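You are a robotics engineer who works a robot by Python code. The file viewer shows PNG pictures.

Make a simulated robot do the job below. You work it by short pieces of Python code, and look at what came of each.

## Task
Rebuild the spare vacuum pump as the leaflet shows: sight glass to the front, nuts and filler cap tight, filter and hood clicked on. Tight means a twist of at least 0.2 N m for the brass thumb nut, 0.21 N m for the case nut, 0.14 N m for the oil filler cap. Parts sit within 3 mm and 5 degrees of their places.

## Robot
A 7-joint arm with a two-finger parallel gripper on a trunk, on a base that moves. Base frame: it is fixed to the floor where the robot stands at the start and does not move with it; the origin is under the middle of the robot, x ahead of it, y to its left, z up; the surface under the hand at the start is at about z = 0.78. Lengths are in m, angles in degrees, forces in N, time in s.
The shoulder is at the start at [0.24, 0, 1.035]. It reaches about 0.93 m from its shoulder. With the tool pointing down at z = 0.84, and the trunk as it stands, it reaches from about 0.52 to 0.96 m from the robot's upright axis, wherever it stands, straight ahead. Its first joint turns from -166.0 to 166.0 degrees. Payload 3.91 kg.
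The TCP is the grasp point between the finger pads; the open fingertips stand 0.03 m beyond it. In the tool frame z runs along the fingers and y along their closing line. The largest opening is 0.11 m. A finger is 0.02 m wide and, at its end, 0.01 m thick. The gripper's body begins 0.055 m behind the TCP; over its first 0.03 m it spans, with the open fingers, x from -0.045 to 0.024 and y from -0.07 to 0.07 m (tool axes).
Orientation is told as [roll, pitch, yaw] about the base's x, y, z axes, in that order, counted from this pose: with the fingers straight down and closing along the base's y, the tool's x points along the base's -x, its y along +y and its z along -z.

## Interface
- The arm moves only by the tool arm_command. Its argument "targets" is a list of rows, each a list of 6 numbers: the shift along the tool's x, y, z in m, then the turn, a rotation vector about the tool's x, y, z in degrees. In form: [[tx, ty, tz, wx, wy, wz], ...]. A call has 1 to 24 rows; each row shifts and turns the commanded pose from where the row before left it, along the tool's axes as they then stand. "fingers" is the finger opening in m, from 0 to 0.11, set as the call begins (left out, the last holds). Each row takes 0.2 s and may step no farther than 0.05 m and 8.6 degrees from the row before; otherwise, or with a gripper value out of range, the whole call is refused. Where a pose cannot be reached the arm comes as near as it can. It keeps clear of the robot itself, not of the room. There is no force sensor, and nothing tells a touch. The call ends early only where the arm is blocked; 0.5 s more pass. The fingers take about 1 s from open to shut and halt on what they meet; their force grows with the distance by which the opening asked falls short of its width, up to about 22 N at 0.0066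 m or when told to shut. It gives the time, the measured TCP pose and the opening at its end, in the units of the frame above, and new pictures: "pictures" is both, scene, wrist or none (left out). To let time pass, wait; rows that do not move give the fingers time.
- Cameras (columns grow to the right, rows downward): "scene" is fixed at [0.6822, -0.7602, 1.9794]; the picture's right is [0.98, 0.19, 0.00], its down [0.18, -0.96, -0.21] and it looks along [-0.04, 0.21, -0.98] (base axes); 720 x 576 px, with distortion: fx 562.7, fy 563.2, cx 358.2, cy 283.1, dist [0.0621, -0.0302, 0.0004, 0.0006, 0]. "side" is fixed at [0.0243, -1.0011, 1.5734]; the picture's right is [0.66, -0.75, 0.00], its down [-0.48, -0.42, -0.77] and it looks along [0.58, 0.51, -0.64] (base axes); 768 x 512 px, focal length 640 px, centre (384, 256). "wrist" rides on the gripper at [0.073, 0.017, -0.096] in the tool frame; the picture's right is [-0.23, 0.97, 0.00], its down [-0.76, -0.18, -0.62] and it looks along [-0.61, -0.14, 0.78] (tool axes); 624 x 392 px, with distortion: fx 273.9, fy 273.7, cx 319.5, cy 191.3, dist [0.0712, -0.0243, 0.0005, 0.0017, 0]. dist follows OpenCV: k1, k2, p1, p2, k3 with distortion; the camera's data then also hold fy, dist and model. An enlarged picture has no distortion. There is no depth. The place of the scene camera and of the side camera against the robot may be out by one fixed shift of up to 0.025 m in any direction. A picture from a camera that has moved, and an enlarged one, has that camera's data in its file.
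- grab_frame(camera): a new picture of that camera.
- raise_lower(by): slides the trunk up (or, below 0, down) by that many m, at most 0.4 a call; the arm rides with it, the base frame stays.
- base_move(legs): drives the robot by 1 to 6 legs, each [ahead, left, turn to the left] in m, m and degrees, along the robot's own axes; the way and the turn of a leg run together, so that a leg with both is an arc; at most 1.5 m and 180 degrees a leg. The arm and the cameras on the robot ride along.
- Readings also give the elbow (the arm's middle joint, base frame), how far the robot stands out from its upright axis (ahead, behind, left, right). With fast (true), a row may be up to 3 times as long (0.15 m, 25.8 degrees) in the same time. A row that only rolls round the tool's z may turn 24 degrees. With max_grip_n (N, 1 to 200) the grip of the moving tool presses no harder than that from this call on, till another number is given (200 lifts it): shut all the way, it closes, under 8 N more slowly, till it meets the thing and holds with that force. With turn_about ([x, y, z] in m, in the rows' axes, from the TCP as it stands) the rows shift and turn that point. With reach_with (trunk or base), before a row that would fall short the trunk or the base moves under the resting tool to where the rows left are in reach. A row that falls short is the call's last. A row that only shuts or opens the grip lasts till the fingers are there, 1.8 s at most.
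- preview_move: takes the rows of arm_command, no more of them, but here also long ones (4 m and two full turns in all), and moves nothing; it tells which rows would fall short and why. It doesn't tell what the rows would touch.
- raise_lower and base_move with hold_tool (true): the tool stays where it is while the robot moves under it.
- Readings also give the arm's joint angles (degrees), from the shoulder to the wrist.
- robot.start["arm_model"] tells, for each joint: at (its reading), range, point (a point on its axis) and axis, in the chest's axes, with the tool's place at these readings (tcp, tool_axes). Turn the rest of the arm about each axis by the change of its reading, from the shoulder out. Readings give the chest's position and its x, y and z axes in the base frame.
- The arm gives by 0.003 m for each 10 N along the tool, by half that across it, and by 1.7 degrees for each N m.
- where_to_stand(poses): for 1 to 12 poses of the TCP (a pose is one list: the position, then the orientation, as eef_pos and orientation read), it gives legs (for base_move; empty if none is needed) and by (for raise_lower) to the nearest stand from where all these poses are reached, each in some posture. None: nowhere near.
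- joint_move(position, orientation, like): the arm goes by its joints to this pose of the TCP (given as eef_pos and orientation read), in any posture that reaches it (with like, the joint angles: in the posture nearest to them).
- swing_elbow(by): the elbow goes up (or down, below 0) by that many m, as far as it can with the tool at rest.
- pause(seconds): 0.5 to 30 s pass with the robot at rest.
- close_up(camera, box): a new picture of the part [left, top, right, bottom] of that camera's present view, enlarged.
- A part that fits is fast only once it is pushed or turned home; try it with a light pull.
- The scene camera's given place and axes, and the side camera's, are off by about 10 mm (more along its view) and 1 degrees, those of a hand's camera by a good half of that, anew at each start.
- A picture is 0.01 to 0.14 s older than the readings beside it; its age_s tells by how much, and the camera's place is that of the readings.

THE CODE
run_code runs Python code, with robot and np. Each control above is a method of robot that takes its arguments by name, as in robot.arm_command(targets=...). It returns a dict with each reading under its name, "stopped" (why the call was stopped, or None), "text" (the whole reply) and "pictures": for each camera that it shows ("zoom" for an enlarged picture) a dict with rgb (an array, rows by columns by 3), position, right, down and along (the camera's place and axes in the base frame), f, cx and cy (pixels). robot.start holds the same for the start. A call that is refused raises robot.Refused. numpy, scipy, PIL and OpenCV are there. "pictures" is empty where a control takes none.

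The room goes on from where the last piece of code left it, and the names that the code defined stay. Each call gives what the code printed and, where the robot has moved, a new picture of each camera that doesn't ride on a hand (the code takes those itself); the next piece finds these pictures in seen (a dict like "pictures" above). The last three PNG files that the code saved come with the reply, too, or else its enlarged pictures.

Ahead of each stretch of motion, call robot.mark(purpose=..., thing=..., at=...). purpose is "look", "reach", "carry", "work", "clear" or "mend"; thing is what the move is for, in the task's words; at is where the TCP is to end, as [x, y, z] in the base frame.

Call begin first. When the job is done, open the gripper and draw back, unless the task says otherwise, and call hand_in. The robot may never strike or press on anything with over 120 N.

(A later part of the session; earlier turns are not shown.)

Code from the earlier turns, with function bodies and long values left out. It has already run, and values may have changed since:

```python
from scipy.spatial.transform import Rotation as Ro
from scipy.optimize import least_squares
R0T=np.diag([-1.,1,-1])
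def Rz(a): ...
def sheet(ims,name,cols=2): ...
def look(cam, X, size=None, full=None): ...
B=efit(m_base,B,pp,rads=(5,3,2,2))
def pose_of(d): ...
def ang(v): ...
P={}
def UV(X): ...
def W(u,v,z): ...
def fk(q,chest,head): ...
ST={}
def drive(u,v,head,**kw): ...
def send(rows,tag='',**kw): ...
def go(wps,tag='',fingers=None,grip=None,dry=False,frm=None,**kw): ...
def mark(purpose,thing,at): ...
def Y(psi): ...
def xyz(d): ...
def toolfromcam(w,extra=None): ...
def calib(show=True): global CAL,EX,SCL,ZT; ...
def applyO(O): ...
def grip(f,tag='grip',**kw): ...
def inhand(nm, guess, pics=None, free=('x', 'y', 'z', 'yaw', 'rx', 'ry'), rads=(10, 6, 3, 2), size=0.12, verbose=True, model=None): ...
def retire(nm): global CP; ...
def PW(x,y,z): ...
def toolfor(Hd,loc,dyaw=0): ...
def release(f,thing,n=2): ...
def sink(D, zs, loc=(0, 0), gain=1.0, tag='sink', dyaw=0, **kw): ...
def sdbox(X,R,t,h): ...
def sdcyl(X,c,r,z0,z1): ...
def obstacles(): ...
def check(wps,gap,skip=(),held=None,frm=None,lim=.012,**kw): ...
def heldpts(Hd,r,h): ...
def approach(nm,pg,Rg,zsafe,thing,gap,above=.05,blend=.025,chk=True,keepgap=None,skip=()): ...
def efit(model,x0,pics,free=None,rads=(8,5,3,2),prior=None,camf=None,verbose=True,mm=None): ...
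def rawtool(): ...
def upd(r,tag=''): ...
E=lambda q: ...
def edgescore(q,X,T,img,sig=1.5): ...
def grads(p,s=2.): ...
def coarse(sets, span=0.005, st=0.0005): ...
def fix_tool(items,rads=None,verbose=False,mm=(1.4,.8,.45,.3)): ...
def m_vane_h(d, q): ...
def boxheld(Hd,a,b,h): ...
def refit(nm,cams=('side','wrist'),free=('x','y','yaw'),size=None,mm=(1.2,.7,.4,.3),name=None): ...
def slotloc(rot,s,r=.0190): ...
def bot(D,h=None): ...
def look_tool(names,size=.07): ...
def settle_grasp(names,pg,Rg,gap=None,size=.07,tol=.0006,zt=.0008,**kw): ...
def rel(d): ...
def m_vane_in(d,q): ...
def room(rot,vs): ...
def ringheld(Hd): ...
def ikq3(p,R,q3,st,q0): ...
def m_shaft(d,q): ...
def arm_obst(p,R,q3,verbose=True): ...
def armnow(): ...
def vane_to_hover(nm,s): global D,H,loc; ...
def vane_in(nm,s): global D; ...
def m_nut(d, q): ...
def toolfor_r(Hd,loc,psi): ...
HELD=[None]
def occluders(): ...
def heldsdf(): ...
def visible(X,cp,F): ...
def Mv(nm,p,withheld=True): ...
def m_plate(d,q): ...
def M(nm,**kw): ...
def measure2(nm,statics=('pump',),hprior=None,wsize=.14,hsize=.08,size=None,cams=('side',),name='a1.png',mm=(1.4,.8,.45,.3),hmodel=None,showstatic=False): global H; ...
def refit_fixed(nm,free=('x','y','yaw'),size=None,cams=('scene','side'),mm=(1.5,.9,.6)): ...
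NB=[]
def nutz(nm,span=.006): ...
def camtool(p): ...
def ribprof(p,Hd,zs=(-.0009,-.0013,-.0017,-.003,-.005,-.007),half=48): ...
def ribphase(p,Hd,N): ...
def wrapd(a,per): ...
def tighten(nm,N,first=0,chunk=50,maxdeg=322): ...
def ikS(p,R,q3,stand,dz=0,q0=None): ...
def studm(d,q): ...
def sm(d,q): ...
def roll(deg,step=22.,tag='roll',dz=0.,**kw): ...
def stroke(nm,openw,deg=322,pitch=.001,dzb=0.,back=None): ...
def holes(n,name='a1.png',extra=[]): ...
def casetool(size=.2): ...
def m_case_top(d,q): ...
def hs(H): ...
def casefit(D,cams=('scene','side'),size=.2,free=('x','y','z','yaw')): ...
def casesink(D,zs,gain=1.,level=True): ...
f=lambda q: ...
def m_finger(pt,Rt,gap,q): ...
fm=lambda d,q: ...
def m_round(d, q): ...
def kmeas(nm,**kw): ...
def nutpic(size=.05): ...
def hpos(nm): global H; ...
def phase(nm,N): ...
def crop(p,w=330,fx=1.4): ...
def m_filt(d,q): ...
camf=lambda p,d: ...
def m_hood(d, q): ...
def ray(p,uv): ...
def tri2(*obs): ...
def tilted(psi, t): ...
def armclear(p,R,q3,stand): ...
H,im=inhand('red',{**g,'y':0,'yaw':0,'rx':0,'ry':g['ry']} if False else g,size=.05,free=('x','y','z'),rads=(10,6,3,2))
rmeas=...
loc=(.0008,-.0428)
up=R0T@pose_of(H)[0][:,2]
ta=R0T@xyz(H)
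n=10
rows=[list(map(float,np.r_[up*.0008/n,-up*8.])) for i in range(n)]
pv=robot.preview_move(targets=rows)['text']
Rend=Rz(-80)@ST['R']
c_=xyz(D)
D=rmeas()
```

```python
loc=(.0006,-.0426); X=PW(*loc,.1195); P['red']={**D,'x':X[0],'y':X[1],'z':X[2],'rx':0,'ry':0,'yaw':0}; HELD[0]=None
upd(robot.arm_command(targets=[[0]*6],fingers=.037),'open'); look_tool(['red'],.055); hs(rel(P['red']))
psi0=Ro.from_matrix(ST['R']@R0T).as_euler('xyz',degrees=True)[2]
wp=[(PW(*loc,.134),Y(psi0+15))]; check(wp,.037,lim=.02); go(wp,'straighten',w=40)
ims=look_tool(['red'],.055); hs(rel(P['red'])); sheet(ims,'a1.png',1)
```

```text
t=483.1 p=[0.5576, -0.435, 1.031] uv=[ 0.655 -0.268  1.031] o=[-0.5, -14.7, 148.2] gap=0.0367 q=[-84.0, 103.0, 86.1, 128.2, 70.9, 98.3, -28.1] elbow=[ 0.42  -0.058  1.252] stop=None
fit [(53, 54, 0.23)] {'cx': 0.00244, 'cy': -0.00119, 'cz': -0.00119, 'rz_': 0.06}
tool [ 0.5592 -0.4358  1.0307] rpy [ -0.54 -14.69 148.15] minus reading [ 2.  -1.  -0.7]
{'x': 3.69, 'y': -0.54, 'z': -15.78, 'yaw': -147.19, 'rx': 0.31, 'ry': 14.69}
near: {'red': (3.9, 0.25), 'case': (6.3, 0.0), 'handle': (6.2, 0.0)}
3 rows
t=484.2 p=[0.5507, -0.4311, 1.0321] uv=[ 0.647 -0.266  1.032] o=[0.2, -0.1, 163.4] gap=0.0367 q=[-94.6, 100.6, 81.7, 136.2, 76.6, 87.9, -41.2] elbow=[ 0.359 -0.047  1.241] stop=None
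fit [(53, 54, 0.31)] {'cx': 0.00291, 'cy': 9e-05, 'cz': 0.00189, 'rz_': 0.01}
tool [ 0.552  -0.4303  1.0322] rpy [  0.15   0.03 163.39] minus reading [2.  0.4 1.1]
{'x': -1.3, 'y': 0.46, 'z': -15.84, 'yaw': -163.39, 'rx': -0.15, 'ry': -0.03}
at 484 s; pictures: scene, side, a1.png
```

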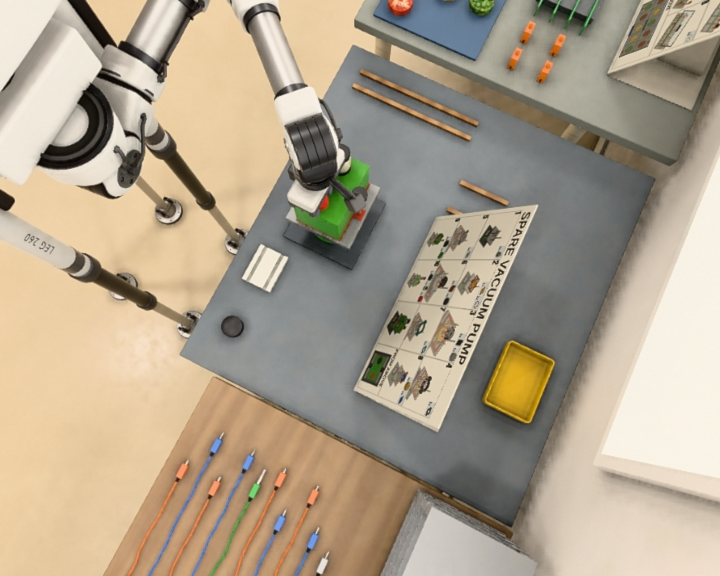

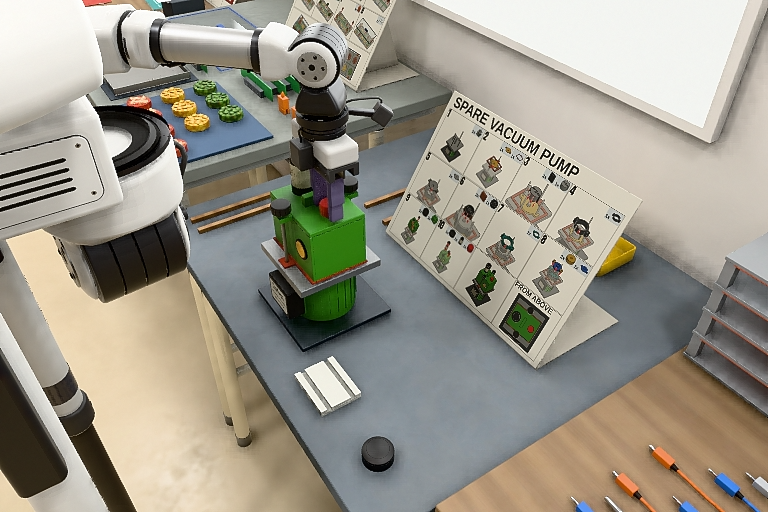

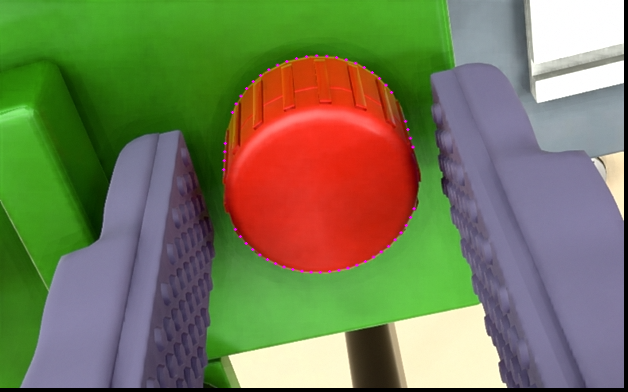

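```python
rows=[[.0011,.0004,.0005,0,0,-8]]+[[0,0,0,0,0,-21.4]]*5
send(rows,'back'); grip(0.0); HELD[0]='red'
H={**P['red'],'x':0,'y':0,'z':-.015,'yaw':0,'rx':0,'ry':0}; hpos('red')
def nutpic(size=.05):
    pt,Rt=toolfromcam(ST['w']); p=look('wrist',pt+Rt@R0T@(xyz(H)-[0,0,.006]),size); NB.append(p); return p['rgb'][:,110:514]
a,p0_=phase('red',18); roll(320,dz=.0013); b,p1_=phase('red',18); d,c=nutz('red'); sheet([a,b,c],'a1.png',4)
```

```text
t=485.7 p=[0.5527, -0.4308, 1.0309] uv=[ 0.649 -0.265  1.031] o=[-0.1, -0.4, -81.5] gap=0.0367 q=[-95.8, 110.8, 85.7, 136.0, 72.1, 77.8, -153.4] elbow=[ 0.351 -0.067  1.298] stop=None
t=486.7 p=[0.5528, -0.4309, 1.0308] uv=[ 0.649 -0.265  1.031] o=[-0.1, -0.4, -81.6] gap=0.0267 q=[-95.8, 110.7, 85.7, 136.0, 72.1, 77.8, -153.3] elbow=[ 0.351 -0.067  1.298] stop=None
{'x': 0.74, 'y': -0.04, 'z': -14.59, 'yaw': 0.0, 'rx': 0.0, 'ry': 0.0}
   rib phase -1.4 q 0.51 in hand [  0.7  -0.  -14.6]
t=490.2 p=[0.5519, -0.4301, 1.0287] uv=[ 0.648 -0.265  1.029] o=[-0.3, -0.1, -41.8] gap=0.0267 q=[-92.5, 89.2, 77.8, 136.1, 81.4, 98.8, 161.8] elbow=[ 0.369 -0.039  1.17 ] stop=None
   rib phase -0.7 q 0.42 in hand [  0.6  -0.  -14.3]
nut top 117.91 n 21
at 490 s; pictures: scene, side, a1.png
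```

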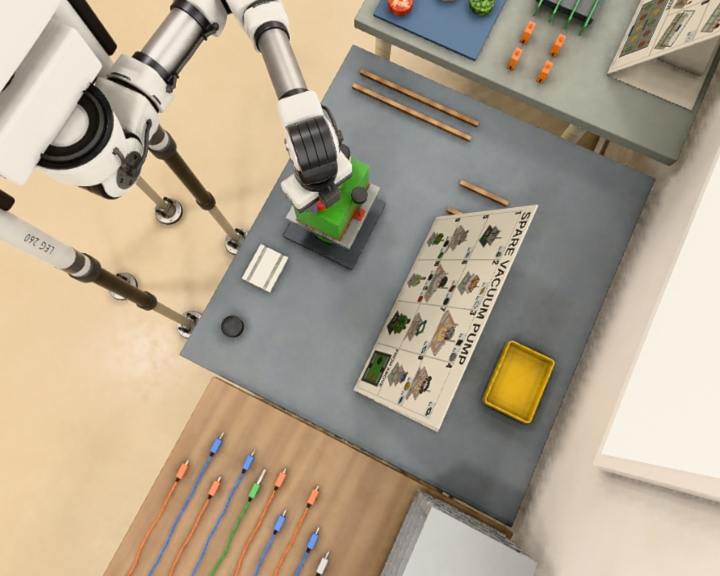

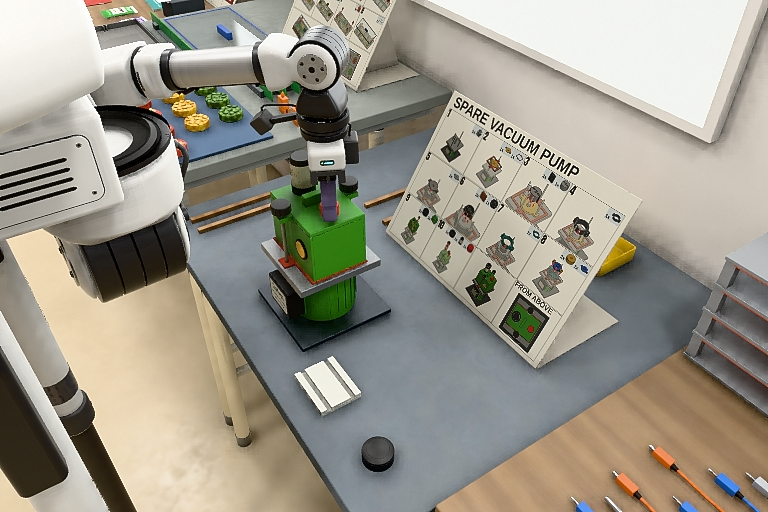

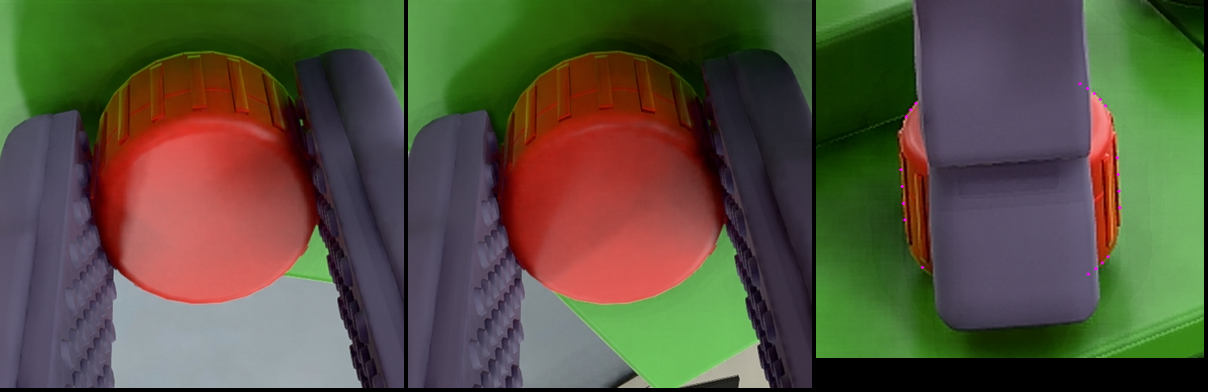

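```python
d=stroke('red',.037,deg=322,pitch=.0012); hpos('red'); print([round(ribphase(p,H,18)[0],1) for p in NB[-2:]])
tip=d['z']-B['z']-H['z']-.03; print('fingertips',tip)
if d['z']-B['z']>.1155 and tip>.0995:
    d=stroke('red',.037,deg=322,pitch=.001,dzb=-.0005); hpos('red'); print([round(ribphase(p,H,18)[0],1) for p in NB[-2:]]); print('fingertips',d['z']-B['z']-H['z']-.03)
```

```text
t=494.0 p=[0.5522, -0.4308, 1.0298] uv=[ 0.648 -0.265  1.03 ] o=[-0.1, -0.2, -79.6] gap=0.0366 q=[-95.8, 111.9, 86.3, 136.1, 71.8, 76.7, -155.2] elbow=[ 0.351 -0.068  1.304] stop=None
t=494.5 p=[0.5525, -0.4307, 1.0299] uv=[ 0.648 -0.265  1.03 ] o=[-0.2, -0.3, -79.6] gap=0.0269 q=[-95.8, 111.8, 86.3, 136.0, 71.7, 76.7, -155.1] elbow=[ 0.351 -0.068  1.304] stop=None
t=498.5 p=[0.5513, -0.4307, 1.0288] uv=[ 0.647 -0.265  1.029] o=[-0.4, 0.1, -41.5] gap=0.0268 q=[-92.7, 90.7, 78.0, 136.0, 80.5, 97.7, 161.7] elbow=[ 0.369 -0.042  1.177] stop=None
nut top 116.16 n 20
{'x': 0.59, 'y': -0.01, 'z': -14.67, 'yaw': 0.0, 'rx': 0.0, 'ry': 0.0}
[np.float64(-2.8), np.float64(-4.4)]
fingertips 0.1008344279113978
t=503.3 p=[0.5527, -0.4309, 1.0289] uv=[ 0.649 -0.265  1.029] o=[0.0, -0.2, -79.2] gap=0.0368 q=[-95.3, 108.6, 85.4, 136.0, 73.5, 79.6, -156.4] elbow=[ 0.353 -0.057  1.286] stop=None
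t=504.0 p=[0.5523, -0.431, 1.0289] uv=[ 0.648 -0.265  1.029] o=[-0.1, -0.2, -79.7] gap=0.0272 q=[-95.3, 108.6, 85.4, 136.0, 73.4, 79.7, -155.9] elbow=[ 0.354 -0.062  1.287] stop=None
t=507.6 p=[0.5514, -0.431, 1.0267] uv=[ 0.647 -0.266  1.027] o=[-0.3, 0.0, -41.8] gap=0.0272 q=[-92.5, 89.2, 78.2, 136.1, 81.7, 98.6, 161.9] elbow=[ 0.366 -0.043  1.17 ] stop=None
nut top 114.45 n 21
{'x': 0.32, 'y': -0.02, 'z': -15.44, 'yaw': 0.0, 'rx': 0.0, 'ry': 0.0}
[np.float64(-5.3), np.float64(-5.5)]
fingertips 0.09988829308626843
at 508 s; pictures: scene, side, a1.png
```

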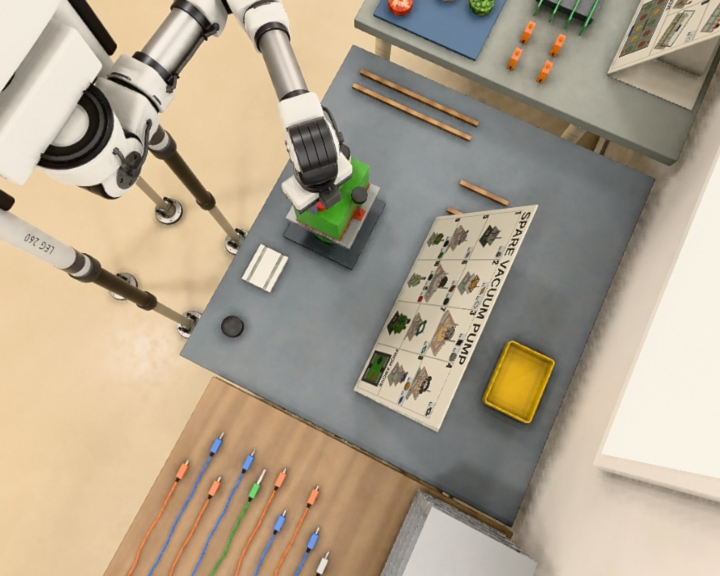

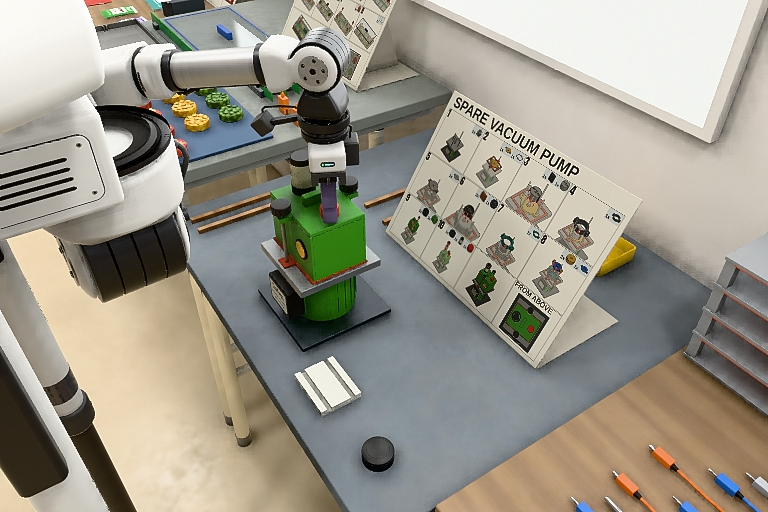

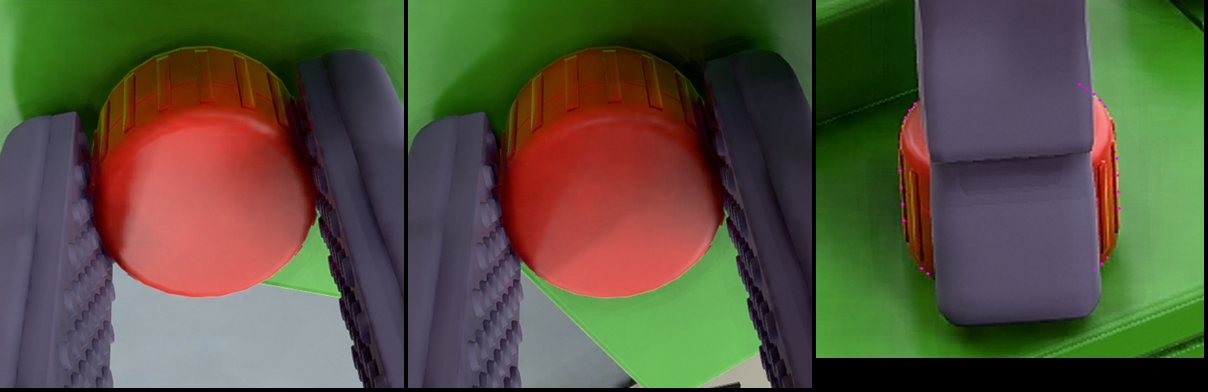

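```python
robot.arm_command(targets=[[0]*6],fingers=.037); roll(-207,step=23.5,tag='back'); grip(0.0)
a,p0_=phase('red',18); roll(125); b,p1_=phase('red',18); roll(28,step=15); c,p2_=phase('red',18)
print(wrapd(p1_-p0_,20),wrapd(p2_-p1_,20)); d,e=nutz('red'); sheet([a,b,c,e],'a1.png',4)
```

```text
t=510.4 p=[0.5514, -0.4313, 1.027] uv=[ 0.648 -0.266  1.027] o=[0.2, 0.0, 165.5] gap=0.0369 q=[-95.1, 107.5, 85.2, 136.1, 74.1, 80.6, -41.7] elbow=[ 0.356 -0.057  1.284] stop=None
t=511.1 p=[0.5515, -0.4311, 1.0269] uv=[ 0.648 -0.266  1.027] o=[0.2, 0.0, 165.5] gap=0.0273 q=[-95.1, 107.4, 85.3, 136.1, 74.2, 80.6, -41.7] elbow=[ 0.356 -0.057  1.284] stop=None
   rib phase 6.6 q 0.47 in hand [  0.5  -0.1 -16.3]
t=512.9 p=[0.5527, -0.4297, 1.0268] uv=[ 0.648 -0.264  1.027] o=[-0.1, 0.5, 40.6] gap=0.0274 q=[-93.7, 95.5, 80.7, 135.8, 79.1, 92.4, 80.7] elbow=[ 0.363 -0.045  1.212] stop=None
   rib phase -5.7 q 0.53 in hand [ -0.6  -0.1 -16.2]
t=513.6 p=[0.5535, -0.4307, 1.0267] uv=[ 0.649 -0.265  1.027] o=[0.0, -0.1, 12.7] gap=0.0272 q=[-93.2, 93.5, 79.9, 136.1, 80.3, 94.4, 108.0] elbow=[ 0.365 -0.045  1.198] stop=None
   rib phase 2.8 q 0.48 in hand [ -0.4   0.  -16.3]
7.718127209696156 8.537599070313483
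nut top 114.12 n 38
at 514 s; pictures: scene, side, a1.png
```

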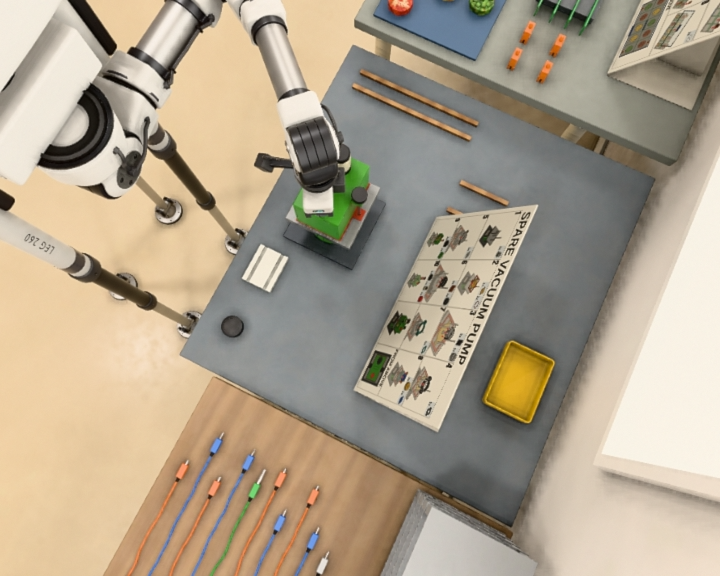

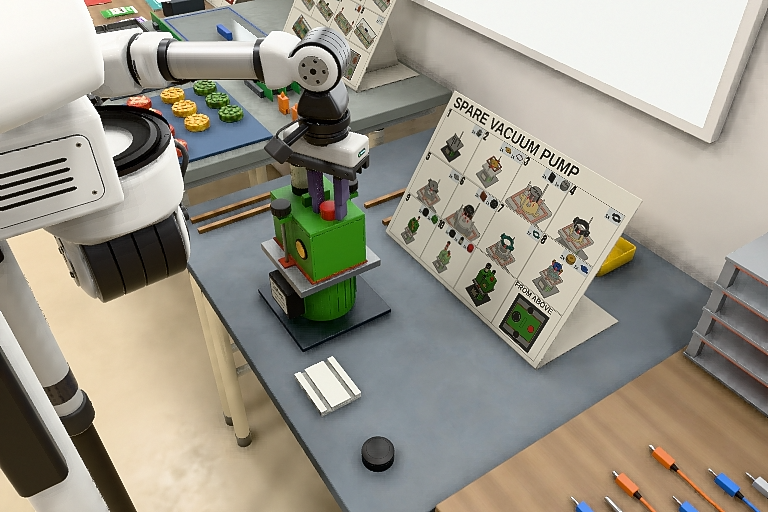

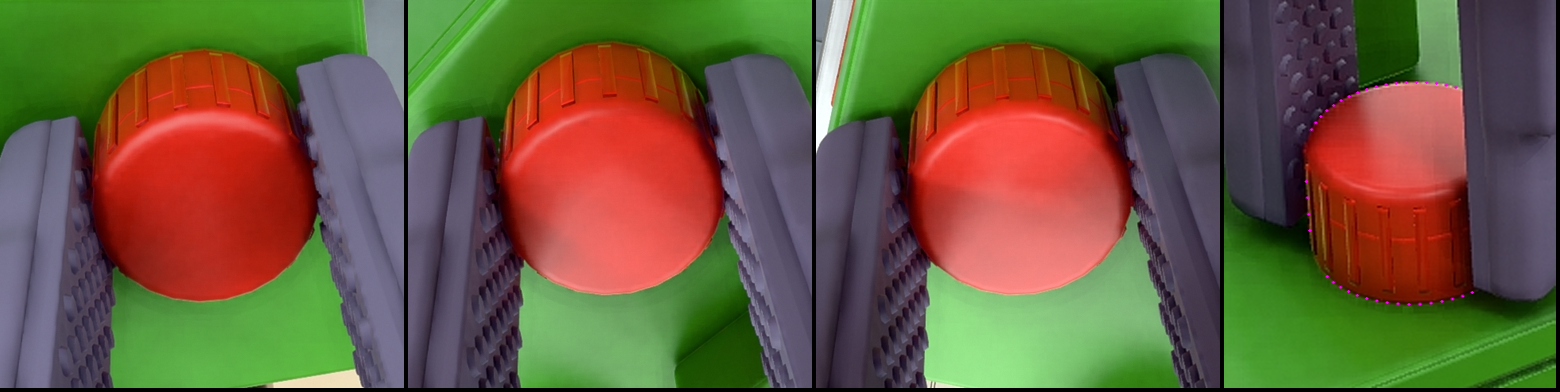

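```python
X=PW(*loc,.1141); P['red']={**P['red'],'x':X[0],'y':X[1],'z':X[2]}; HELD[0]=None
pg=np.array([P['hood']['x'],P['hood']['y'],ZT+.0335]); Rg=Y(48); p0=ST['p'].copy()
wp=[(np.array([p0[0],p0[1],1.085]),ST['R'],.025),(np.array([pg[0],pg[1],1.03]),Rg,.08),(pg+[0,0,.06],None)]
m=check(wp,.037,lim=.025,skip=('red',)); check([(pg,Rg)],.058,frm=(pg+[0,0,.06],Rg),lim=.03); go(wp+[(pg,None)],dry=True)
for q2 in (75,85,95):
    def f(q):
        a_,b_,pts=fk(q,ST['chest position'],ang(ST['chest axes'][0])); return np.r_[(a_-pg)*1000,Ro.from_matrix(b_@Rg.T).as_rotvec()*300,q[1]-q2]
    r=least_squares(f,np.array([-40,85,115,140,110,75,20.])); pts=fk(r.x,ST['chest position'],ang(ST['chest axes'][0]))[2]
    X=np.vstack([pts[1]+(pts[3]-pts[1])*np.linspace(0,1,30)[:,None],pts[3]+(pts[5]-pts[3])*np.linspace(0,1,30)[:,None]])
    print(r.x.round(0),round(r.cost,2),UV(pts[3]),{k:round(float(g(X).min()),3) for k,g in obstacles().items() if g(X).min()<.11})
```

```text
near: {'case': (10.0, 0.0), 'handle': (5.2, 0.0)}
near: {'hood': (6.6, 0.57)}
14 rows: would fall short: row 6, 7, 8, 9, 10, 11, 12, 13 (row 6: joint 4 at its end (1 is at the shoulder); short by 0.032 m and 5.0 degrees; another posture of the arm reaches the last pose; with reach_with the robot looks for a place from which the rows are in reach)
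[-47.  75. 119. 144. 122.  86.  14.] 0.0 [ 0.609 -0.175  1.061] {'studF': 0.05, 'studL': 0.091, 'studR': 0.087, 'shaft': 0.105, 'teal': 0.096, 'blue': 0.089, 'rot2': 0.099, 'vb1': 0.106, 'vb2': 0.103, 'bn1': 0.081, 'bn2': 0.086, 'kn1': 0.098, 'kn2': 0.042, 'red': 0.054, 'filt': 0.023, 'case': 0.055, 'handle': 0.05}
[-41.  85. 122. 144. 119.  76.   8.] 0.0 [ 0.641 -0.194  1.121] {'studF': 0.106, 'kn2': 0.095, 'red': 0.084, 'filt': 0.061, 'case': 0.093, 'handle': 0.095}
[-34.  95. 126. 144. 117.  65.   2.] 0.0 [ 0.666 -0.226  1.181] {}
at 514 s; pictures: scene, side
```

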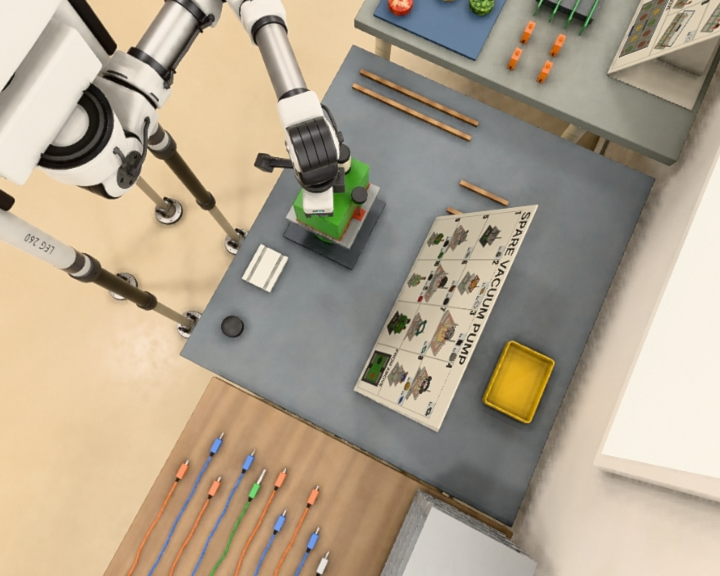

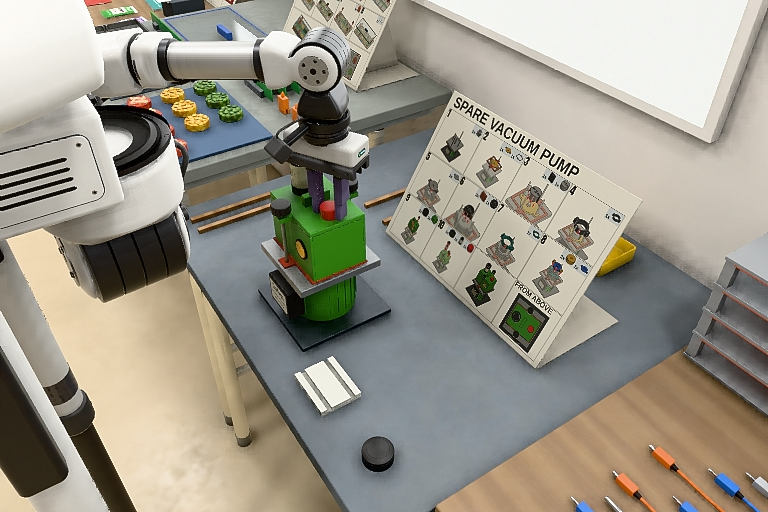

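```python
O=obstacles()
def elb(p,R,stand,q2s=(75,85,95),q0=[-40,85,115,135,110,75,20.]):
    h=stand[2]; ch=W(stand[0],stand[1],1.165)+Rz(h)@[.142,0,0]
    for q2 in q2s:
        def f(q):
            a_,b_,pts=fk(q,ch,h); return np.r_[(a_-p)*1000,Ro.from_matrix(b_@R.T).as_rotvec()*300,q[1]-q2]
        r=least_squares(f,np.array(q0,float)); pts=fk(r.x,ch,h)[2]
        X=np.vstack([pts[1]+(pts[3]-pts[1])*np.linspace(0,1,30)[:,None],pts[3]+(pts[5]-pts[3])*np.linspace(0,1,30)[:,None]])
        print('  ',r.x.round(0),round(r.cost,2),UV(pts[3]),{k:round(float(O[k](X).min()),3) for k in ('filt','kn2','red','case')})
for st in ((.03,-.40,-15.7),(.04,-.50,-15.7),(.0,-.50,-15.7),(.03,-.56,-15.7),(.06,-.42,-35)):
    print(st); elb(pg,Rg,st); elb(pg+[0,0,.17],Rg,st,(100,)); elb(PW(0,.04,.185),Rg,st,(100,),[-90,100,80,120,70,90,80])
```

```text
(0.03, -0.4, -15.7)
   [-46.  75. 111. 133. 115.  86.  26.] 0.0 [ 0.533 -0.173  1.06 ] {'filt': 0.095, 'kn2': 0.056, 'red': 0.101, 'case': 0.073}
   [-42.  85. 115. 133. 111.  76.  22.] 0.0 [ 0.559 -0.184  1.119] {'filt': 0.094, 'kn2': 0.091, 'red': 0.11, 'case': 0.101}
   [-37.  95. 120. 133. 108.  65.  18.] 0.0 [ 0.578 -0.208  1.179] {'filt': 0.131, 'kn2': 0.137, 'red': 0.137, 'case': 0.134}
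   [-45. 100.  89. 139.  83.  83.  23.] 0.0 [ 0.546 -0.172  1.228] {'filt': 0.19, 'kn2': 0.21, 'red': 0.221, 'case': 0.226}
   [-88. 100.  78. 114.  76.  97.  89.] 0.0 [ 0.317 -0.048  1.235] {'filt': 0.227, 'kn2': 0.27, 'red': 0.284, 'case': 0.276}
(0.04, -0.5, -15.7)
   [-68.  75. 114. 139. 118.  86.  41.] 0.0 [ 0.441 -0.193  1.058] {'filt': 0.18, 'kn2': 0.122, 'red': 0.161, 'case': 0.129}
   [-63.  85. 118. 139. 115.  76.  36.] 0.0 [ 0.472 -0.196  1.117] {'filt': 0.163, 'kn2': 0.126, 'red': 0.156, 'case': 0.133}
   [-57.  95. 122. 139. 112.  66.  31.] 0.0 [ 0.502 -0.213  1.178] {'filt': 0.171, 'kn2': 0.152, 'red': 0.166, 'case': 0.15}
   [-67. 100.  88. 145.  83.  83.  38.] 0.0 [ 0.455 -0.189  1.228] {'filt': 0.237, 'kn2': 0.232, 'red': 0.25, 'case': 0.245}
   [-94. 100.  80. 104.  78.  97. 105.] 0.0 [ 0.293 -0.145  1.234] {'filt': 0.227, 'kn2': 0.265, 'red': 0.282, 'case': 0.276}
(0.0, -0.5, -15.7)
   [-65.  75. 111. 132. 115.  86.  45.] 0.0 [ 0.419 -0.202  1.06 ] {'filt': 0.2, 'kn2': 0.139, 'red': 0.175, 'case': 0.142}
   [-61.  85. 115. 132. 111.  76.  41.] 0.0 [ 0.446 -0.205  1.119] {'filt': 0.186, 'kn2': 0.143, 'red': 0.171, 'case': 0.146}
   [-55.  95. 120. 132. 107.  65.  37.] 0.0 [ 0.472 -0.221  1.179] {'filt': 0.192, 'kn2': 0.165, 'red': 0.18, 'case': 0.161}
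   [-64. 100.  90. 138.  83.  83.  42.] 0.0 [ 0.43  -0.197  1.228] {'filt': 0.251, 'kn2': 0.24, 'red': 0.258, 'case': 0.251}
   [-87. 100.  81.  97.  79.  98. 105.] 0.0 [ 0.292 -0.148  1.233] {'filt': 0.227, 'kn2': 0.265, 'red': 0.282, 'case': 0.276}
(0.03, -0.56, -15.7)
   [-79.  75. 113. 137. 117.  86.  54.] 0.0 [ 0.369 -0.228  1.058] {'filt': 0.241, 'kn2': 0.177, 'red': 0.204, 'case': 0.17}
   [-74.  85. 117. 137. 114.  76.  49.] 0.0 [ 0.399 -0.225  1.118] {'filt': 0.224, 'kn2': 0.173, 'red': 0.197, 'case': 0.168}
   [-69.  95. 121. 137. 111.  65.  44.] 0.0 [ 0.431 -0.235  1.178] {'filt': 0.221, 'kn2': 0.184, 'red': 0.199, 'case': 0.176}
   [-78. 100.  89. 143.  83.  83.  51.] 0.0 [ 0.381 -0.221  1.228] {'filt': 0.282, 'kn2': 0.261, 'red': 0.276, 'case': 0.266}
   [-92. 100.  82.  93.  79.  98. 114.] 0.0 [ 0.291 -0.205  1.233] {'filt': 0.227, 'kn2': 0.263, 'red': 0.28, 'case': 0.275}
(0.06, -0.42, -35)
   [-88.  75. 115. 140. 119.  86.  41.] 0.0 [ 0.444 -0.192  1.057] {'filt': 0.177, 'kn2': 0.119, 'red': 0.158, 'case': 0.127}
   [-83.  85. 118. 140. 115.  76.  35.] 0.0 [ 0.476 -0.195  1.117] {'filt': 0.159, 'kn2': 0.123, 'red': 0.153, 'case': 0.131}
   [-77.  95. 122. 140. 113.  66.  30.] 0.0 [ 0.507 -0.212  1.178] {'filt': 0.168, 'kn2': 0.15, 'red': 0.163, 'case': 0.148}
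   [-86. 100.  88. 146.  83.  83.  38.] 0.0 [ 0.459 -0.187  1.229] {'filt': 0.234, 'kn2': 0.23, 'red': 0.248, 'case': 0.244}
   [-114.  100.   80.  105.   78.   97.  105.] 0.0 [ 0.293 -0.145  1.234] {'filt': 0.227, 'kn2': 0.265, 'red': 0.282, 'case': 0.276}
at 514 s; pictures: none, as the robot has not moved
```

```python
release(.037,'oil filler cap'); p0=ST['p'].copy()
mark('reach','hood',pg)
wp=[(np.array([p0[0],p0[1],1.085]),ST['R'],.025),(W(.665,-.36,1.085),Y(30))]
check(wp,.037,lim=.02,skip=('red',)); go(wp,'lift'); drive(.02,-.48,-16.); armnow()
wp=[(np.array([pg[0],pg[1],1.0]),Rg,.08),(pg+[0,0,.06],None)]
check(wp,.058,lim=.03); go(wp+[(pg,None)],dry=True)
```

```text
t=514.3 p=[0.5527, -0.4304, 1.025] uv=[ 0.649 -0.265  1.025] o=[-0.1, 0.4, 12.0] gap=0.0372 q=[-93.1, 93.4, 80.1, 135.8, 80.0, 94.6, 108.6] elbow=[ 0.367 -0.041  1.196] stop=None
near: {'case': (10.2, 0.0), 'handle': (5.8, 0.0)}
6 rows
t=515.9 p=[0.5422, -0.5271, 1.0872] uv=[ 0.665 -0.361  1.087] o=[0.0, 0.0, 30.2] gap=0.0372 q=[-78.8, 104.4, 72.7, 135.1, 67.8, 91.5, 75.2] elbow=[ 0.45  -0.07   1.271] stop=None
t=517.5 p=[0.4332, -0.5797, 1.0873] uv=[ 0.574 -0.441  1.087] o=[-0.1, -0.2, 30.0] gap=0.0372 q=[-79.0, 104.3, 72.7, 135.2, 67.8, 91.5, 75.4] elbow=[ 0.36  -0.151  1.268] stop=None
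base [ 0.02  -0.482  0.   ] -16.0 chest [0.0224, -0.5084, 1.1695] [-0.685, -0.003] [0.611, 0.34, 0.404, 0.34]
arm axis now near: {}
near: {}
9 rows: every row is in reach
at 518 s; pictures: scene, side
```

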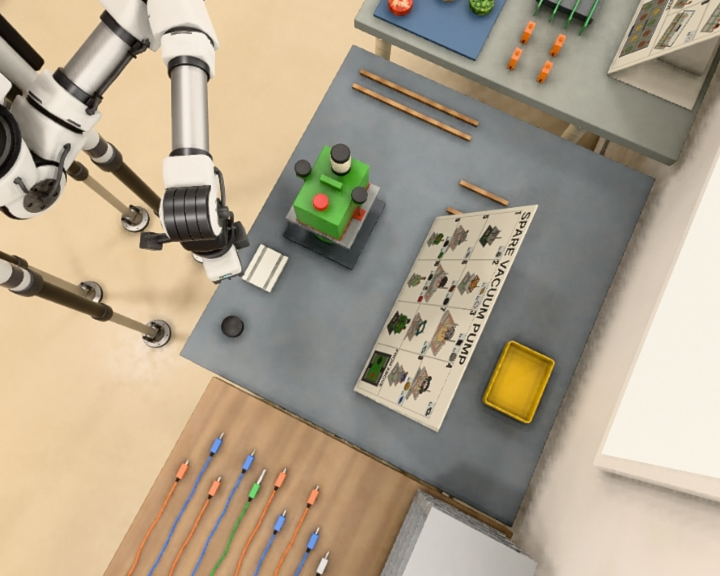

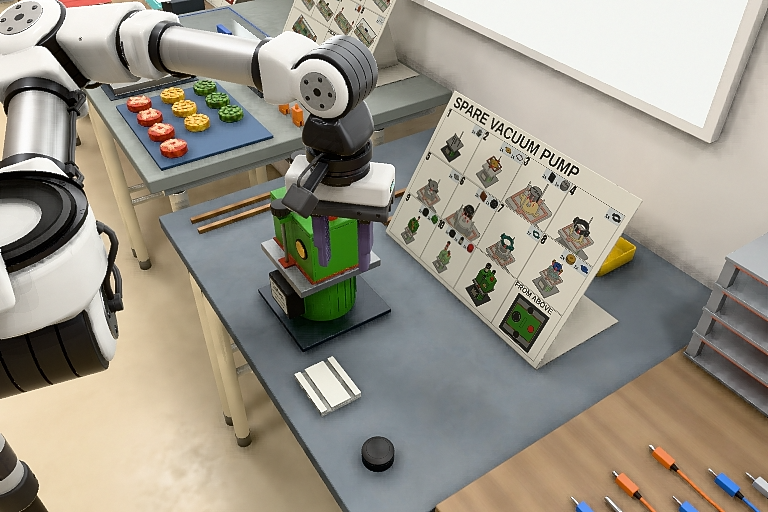

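```python
wp[-1]=(pg+[0,0,.045],None)
go(wp,'to hood',fingers=.058); armnow()
ims=look_tool(['hood'],.075); hs(rel(P['hood'])); sheet(ims,'a1.png',1)
```

```text
8 rows
t=519.6 p=[0.3955, -0.6655, 0.8599] uv=[ 0.561 -0.534  0.86 ] o=[0.1, -0.1, 48.2] gap=0.0583 q=[-56.0, 95.7, 112.9, 137.7, 103.4, 70.7, 33.2] elbow=[ 0.489 -0.202  1.193] stop=None
arm axis now near: {}
fit [(48, 50, 0.18)] {'cx': -0.0013, 'cy': -0.0011, 'cz': 5e-05, 'rz_': 0.02}
tool [ 0.3979 -0.666   0.8596] rpy [ 0.13 -0.09 48.19] minus reading [ 0.6 -0.8 -0.1]
{'x': 1.67, 'y': 1.19, 'z': -59.7, 'yaw': -48.19, 'rx': -0.13, 'ry': 0.09}
at 520 s; pictures: scene, side, a1.png
```

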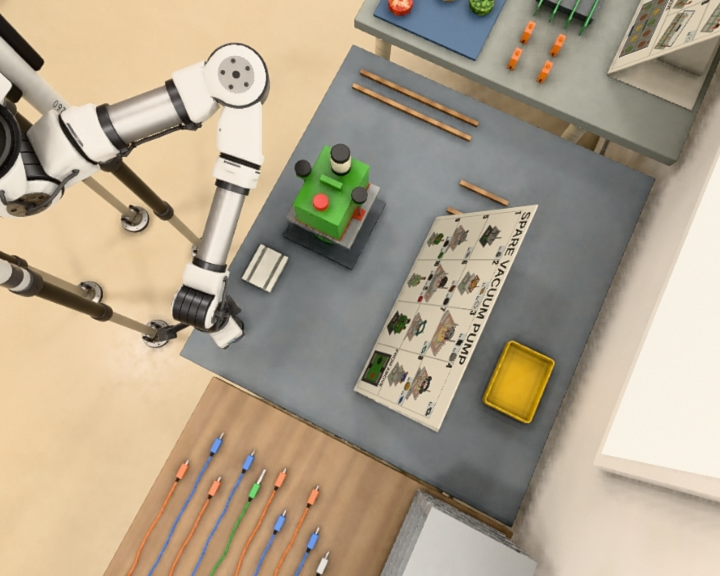

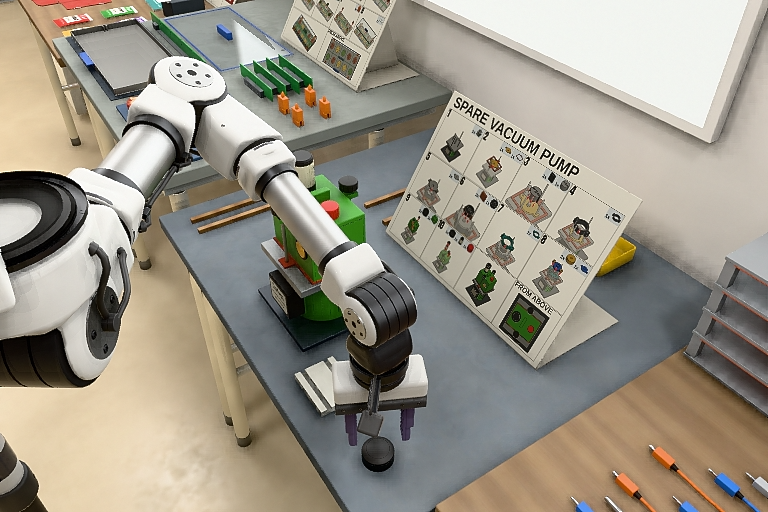

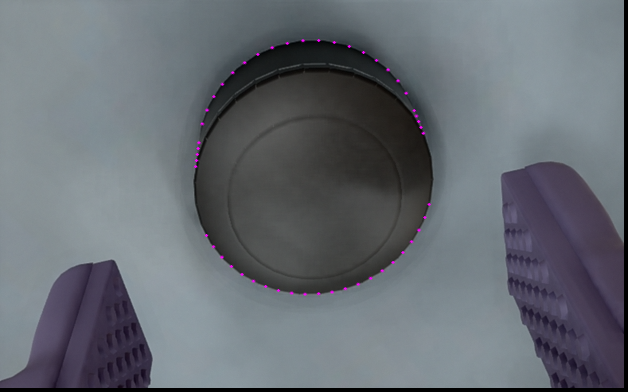

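```python
ims=settle_grasp(['hood'],pg,Rg,size=.075,tol=.001,zt=.0015); g=rel(P['hood']); hs(g)
grip(0.0); HELD[0]='hood'
H,im=inhand('hood',{**g,'y':0,'yaw':0},size=.075,free=('x','y','z'),rads=(10,6,3,2)); hs(H); sheet(ims+im,'a1.png',2)
```

```text
4 rows
t=520.8 p=[0.3981, -0.6637, 0.8125] uv=[ 0.563 -0.531  0.812] o=[0.0, 0.0, 47.8] gap=0.0583 q=[-55.3, 91.0, 119.4, 134.6, 110.8, 68.7, 33.4] elbow=[ 0.489 -0.207  1.16 ] stop=None
fit [(47, 50, 0.2)] {'cx': -0.00019, 'cy': -0.00183, 'cz': 0.00098, 'rz_': 0.01}
tool [ 0.3982 -0.6631  0.8128] rpy [-0.06  0.09 47.79] minus reading [-0.  -0.5  0.7]
error in tool axes [ 0.63 -0.35  0.53]
{'x': -0.61, 'y': -0.34, 'z': -12.86, 'yaw': -47.79, 'rx': 0.06, 'ry': -0.09}
t=522.0 p=[0.398, -0.6637, 0.8125] uv=[ 0.563 -0.531  0.812] o=[0.0, 0.0, 47.8] gap=0.0439 q=[-55.3, 91.0, 119.4, 134.6, 110.8, 68.7, 33.3] elbow=[ 0.489 -0.207  1.16 ] stop=None
fit [(49, 50, 0.19)] {'x': -0.00045, 'y': -7e-05, 'z': -0.01243}
{'x': -0.45, 'y': -0.07, 'z': -12.43, 'yaw': 0.0, 'rx': 0.06, 'ry': -0.09}
at 522 s; pictures: scene, side, a1.png
```

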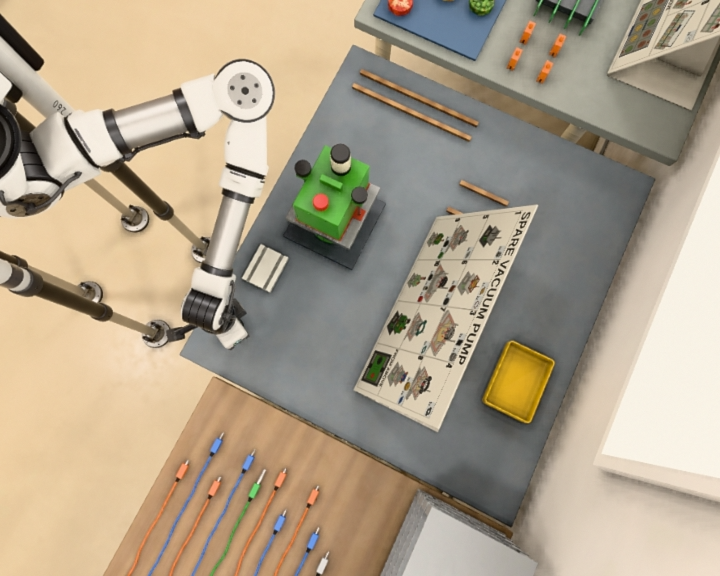

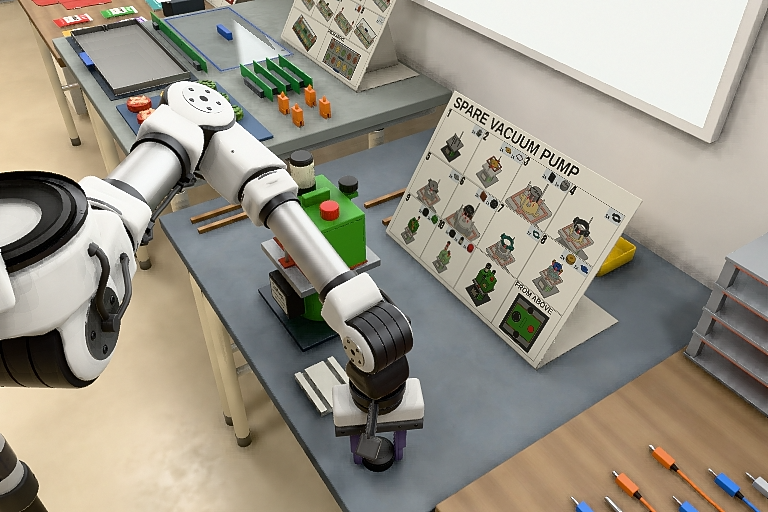

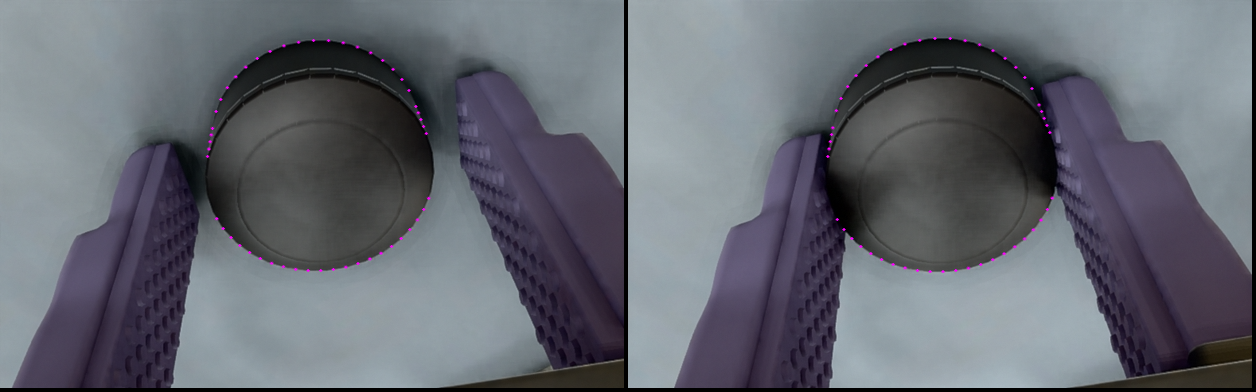

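```python
refit_fixed('filt',free=('x','y','z'),size=.08,mm=(1.2,.8,.5)); loc=tuple((Rz(-B['yaw'])@(xyz(P['filt'])-PW(0,0,0)))[:2])
pt,Rt=toolfor(H,(*loc,.186),48-B['yaw']); p0=ST['p'].copy()
wp=[(np.array([p0[0],p0[1],1.12]),None,.14),(pt+[0,0,.03],Rt,.025),(pt,None)]
m=check(wp,.044,held=heldpts(H,.0225,.021),lim=.025,skip=('hood',))
if m>4:
    retire('hood'); P['hood']={**P['hood'],'x':0.,'y':2.,'z':0.}
    mark('carry','hood',toolfor(H,(*loc,.165),48-B['yaw'])[0]); r=go(wp,'carry hood',vend=.05,dend=.01)
    def hmeas(**kw):
        return measure2('hood',statics=('case','filt'),hprior=dict(x=.0006,y=.0003,z=.001),hsize=.075,wsize=.2,cams=('side','scene'),mm=(2,1.2,.7,.4),**kw)
    if r: D=hmeas(showstatic=True)
```

```text
fit [(63, 78, 0.29), (66, 84, 0.27)] {'x': 0.57486, 'y': -0.35228, 'z': 1.05448}
filt mm [  0.35  39.25 157.6 ] dyaw 63.80 tilt 0.00 0.00
near: {'filt': (11.3, 0.98), 'held-filt': (8.2, 0.98)}
18 rows
t=526.1 p=[0.5752, -0.3491, 1.0951] uv=[ 0.648 -0.18   1.095] o=[0.0, 0.0, 47.8] gap=0.0439 q=[-90.1, 101.7, 80.2, 101.5, 76.4, 97.1, 103.1] elbow=[ 0.296 -0.133  1.248] stop=None
tool [ 0.5754 -0.3505  1.0961] rpy [-0.02  0.06 47.84] minus reading [-0.1 -0.7  0.9]
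fit [(26, 59, 0.64), (46, 48, 0.18), (47, 50, 0.17), (32, 45, 0.36), (12, 19, 0.21)] {'cx': -0.00025, 'cy': -5e-05, 'cz': 0.00012, 'rz_': 0.07, 'x': -0.00038, 'y': -7e-05, 'z': -0.01247}
held: mm [  0.43  40.84 186.2 ] dyaw 63.47 tilt 0.05 0.01
at 526 s; pictures: scene, side, a1.png
```

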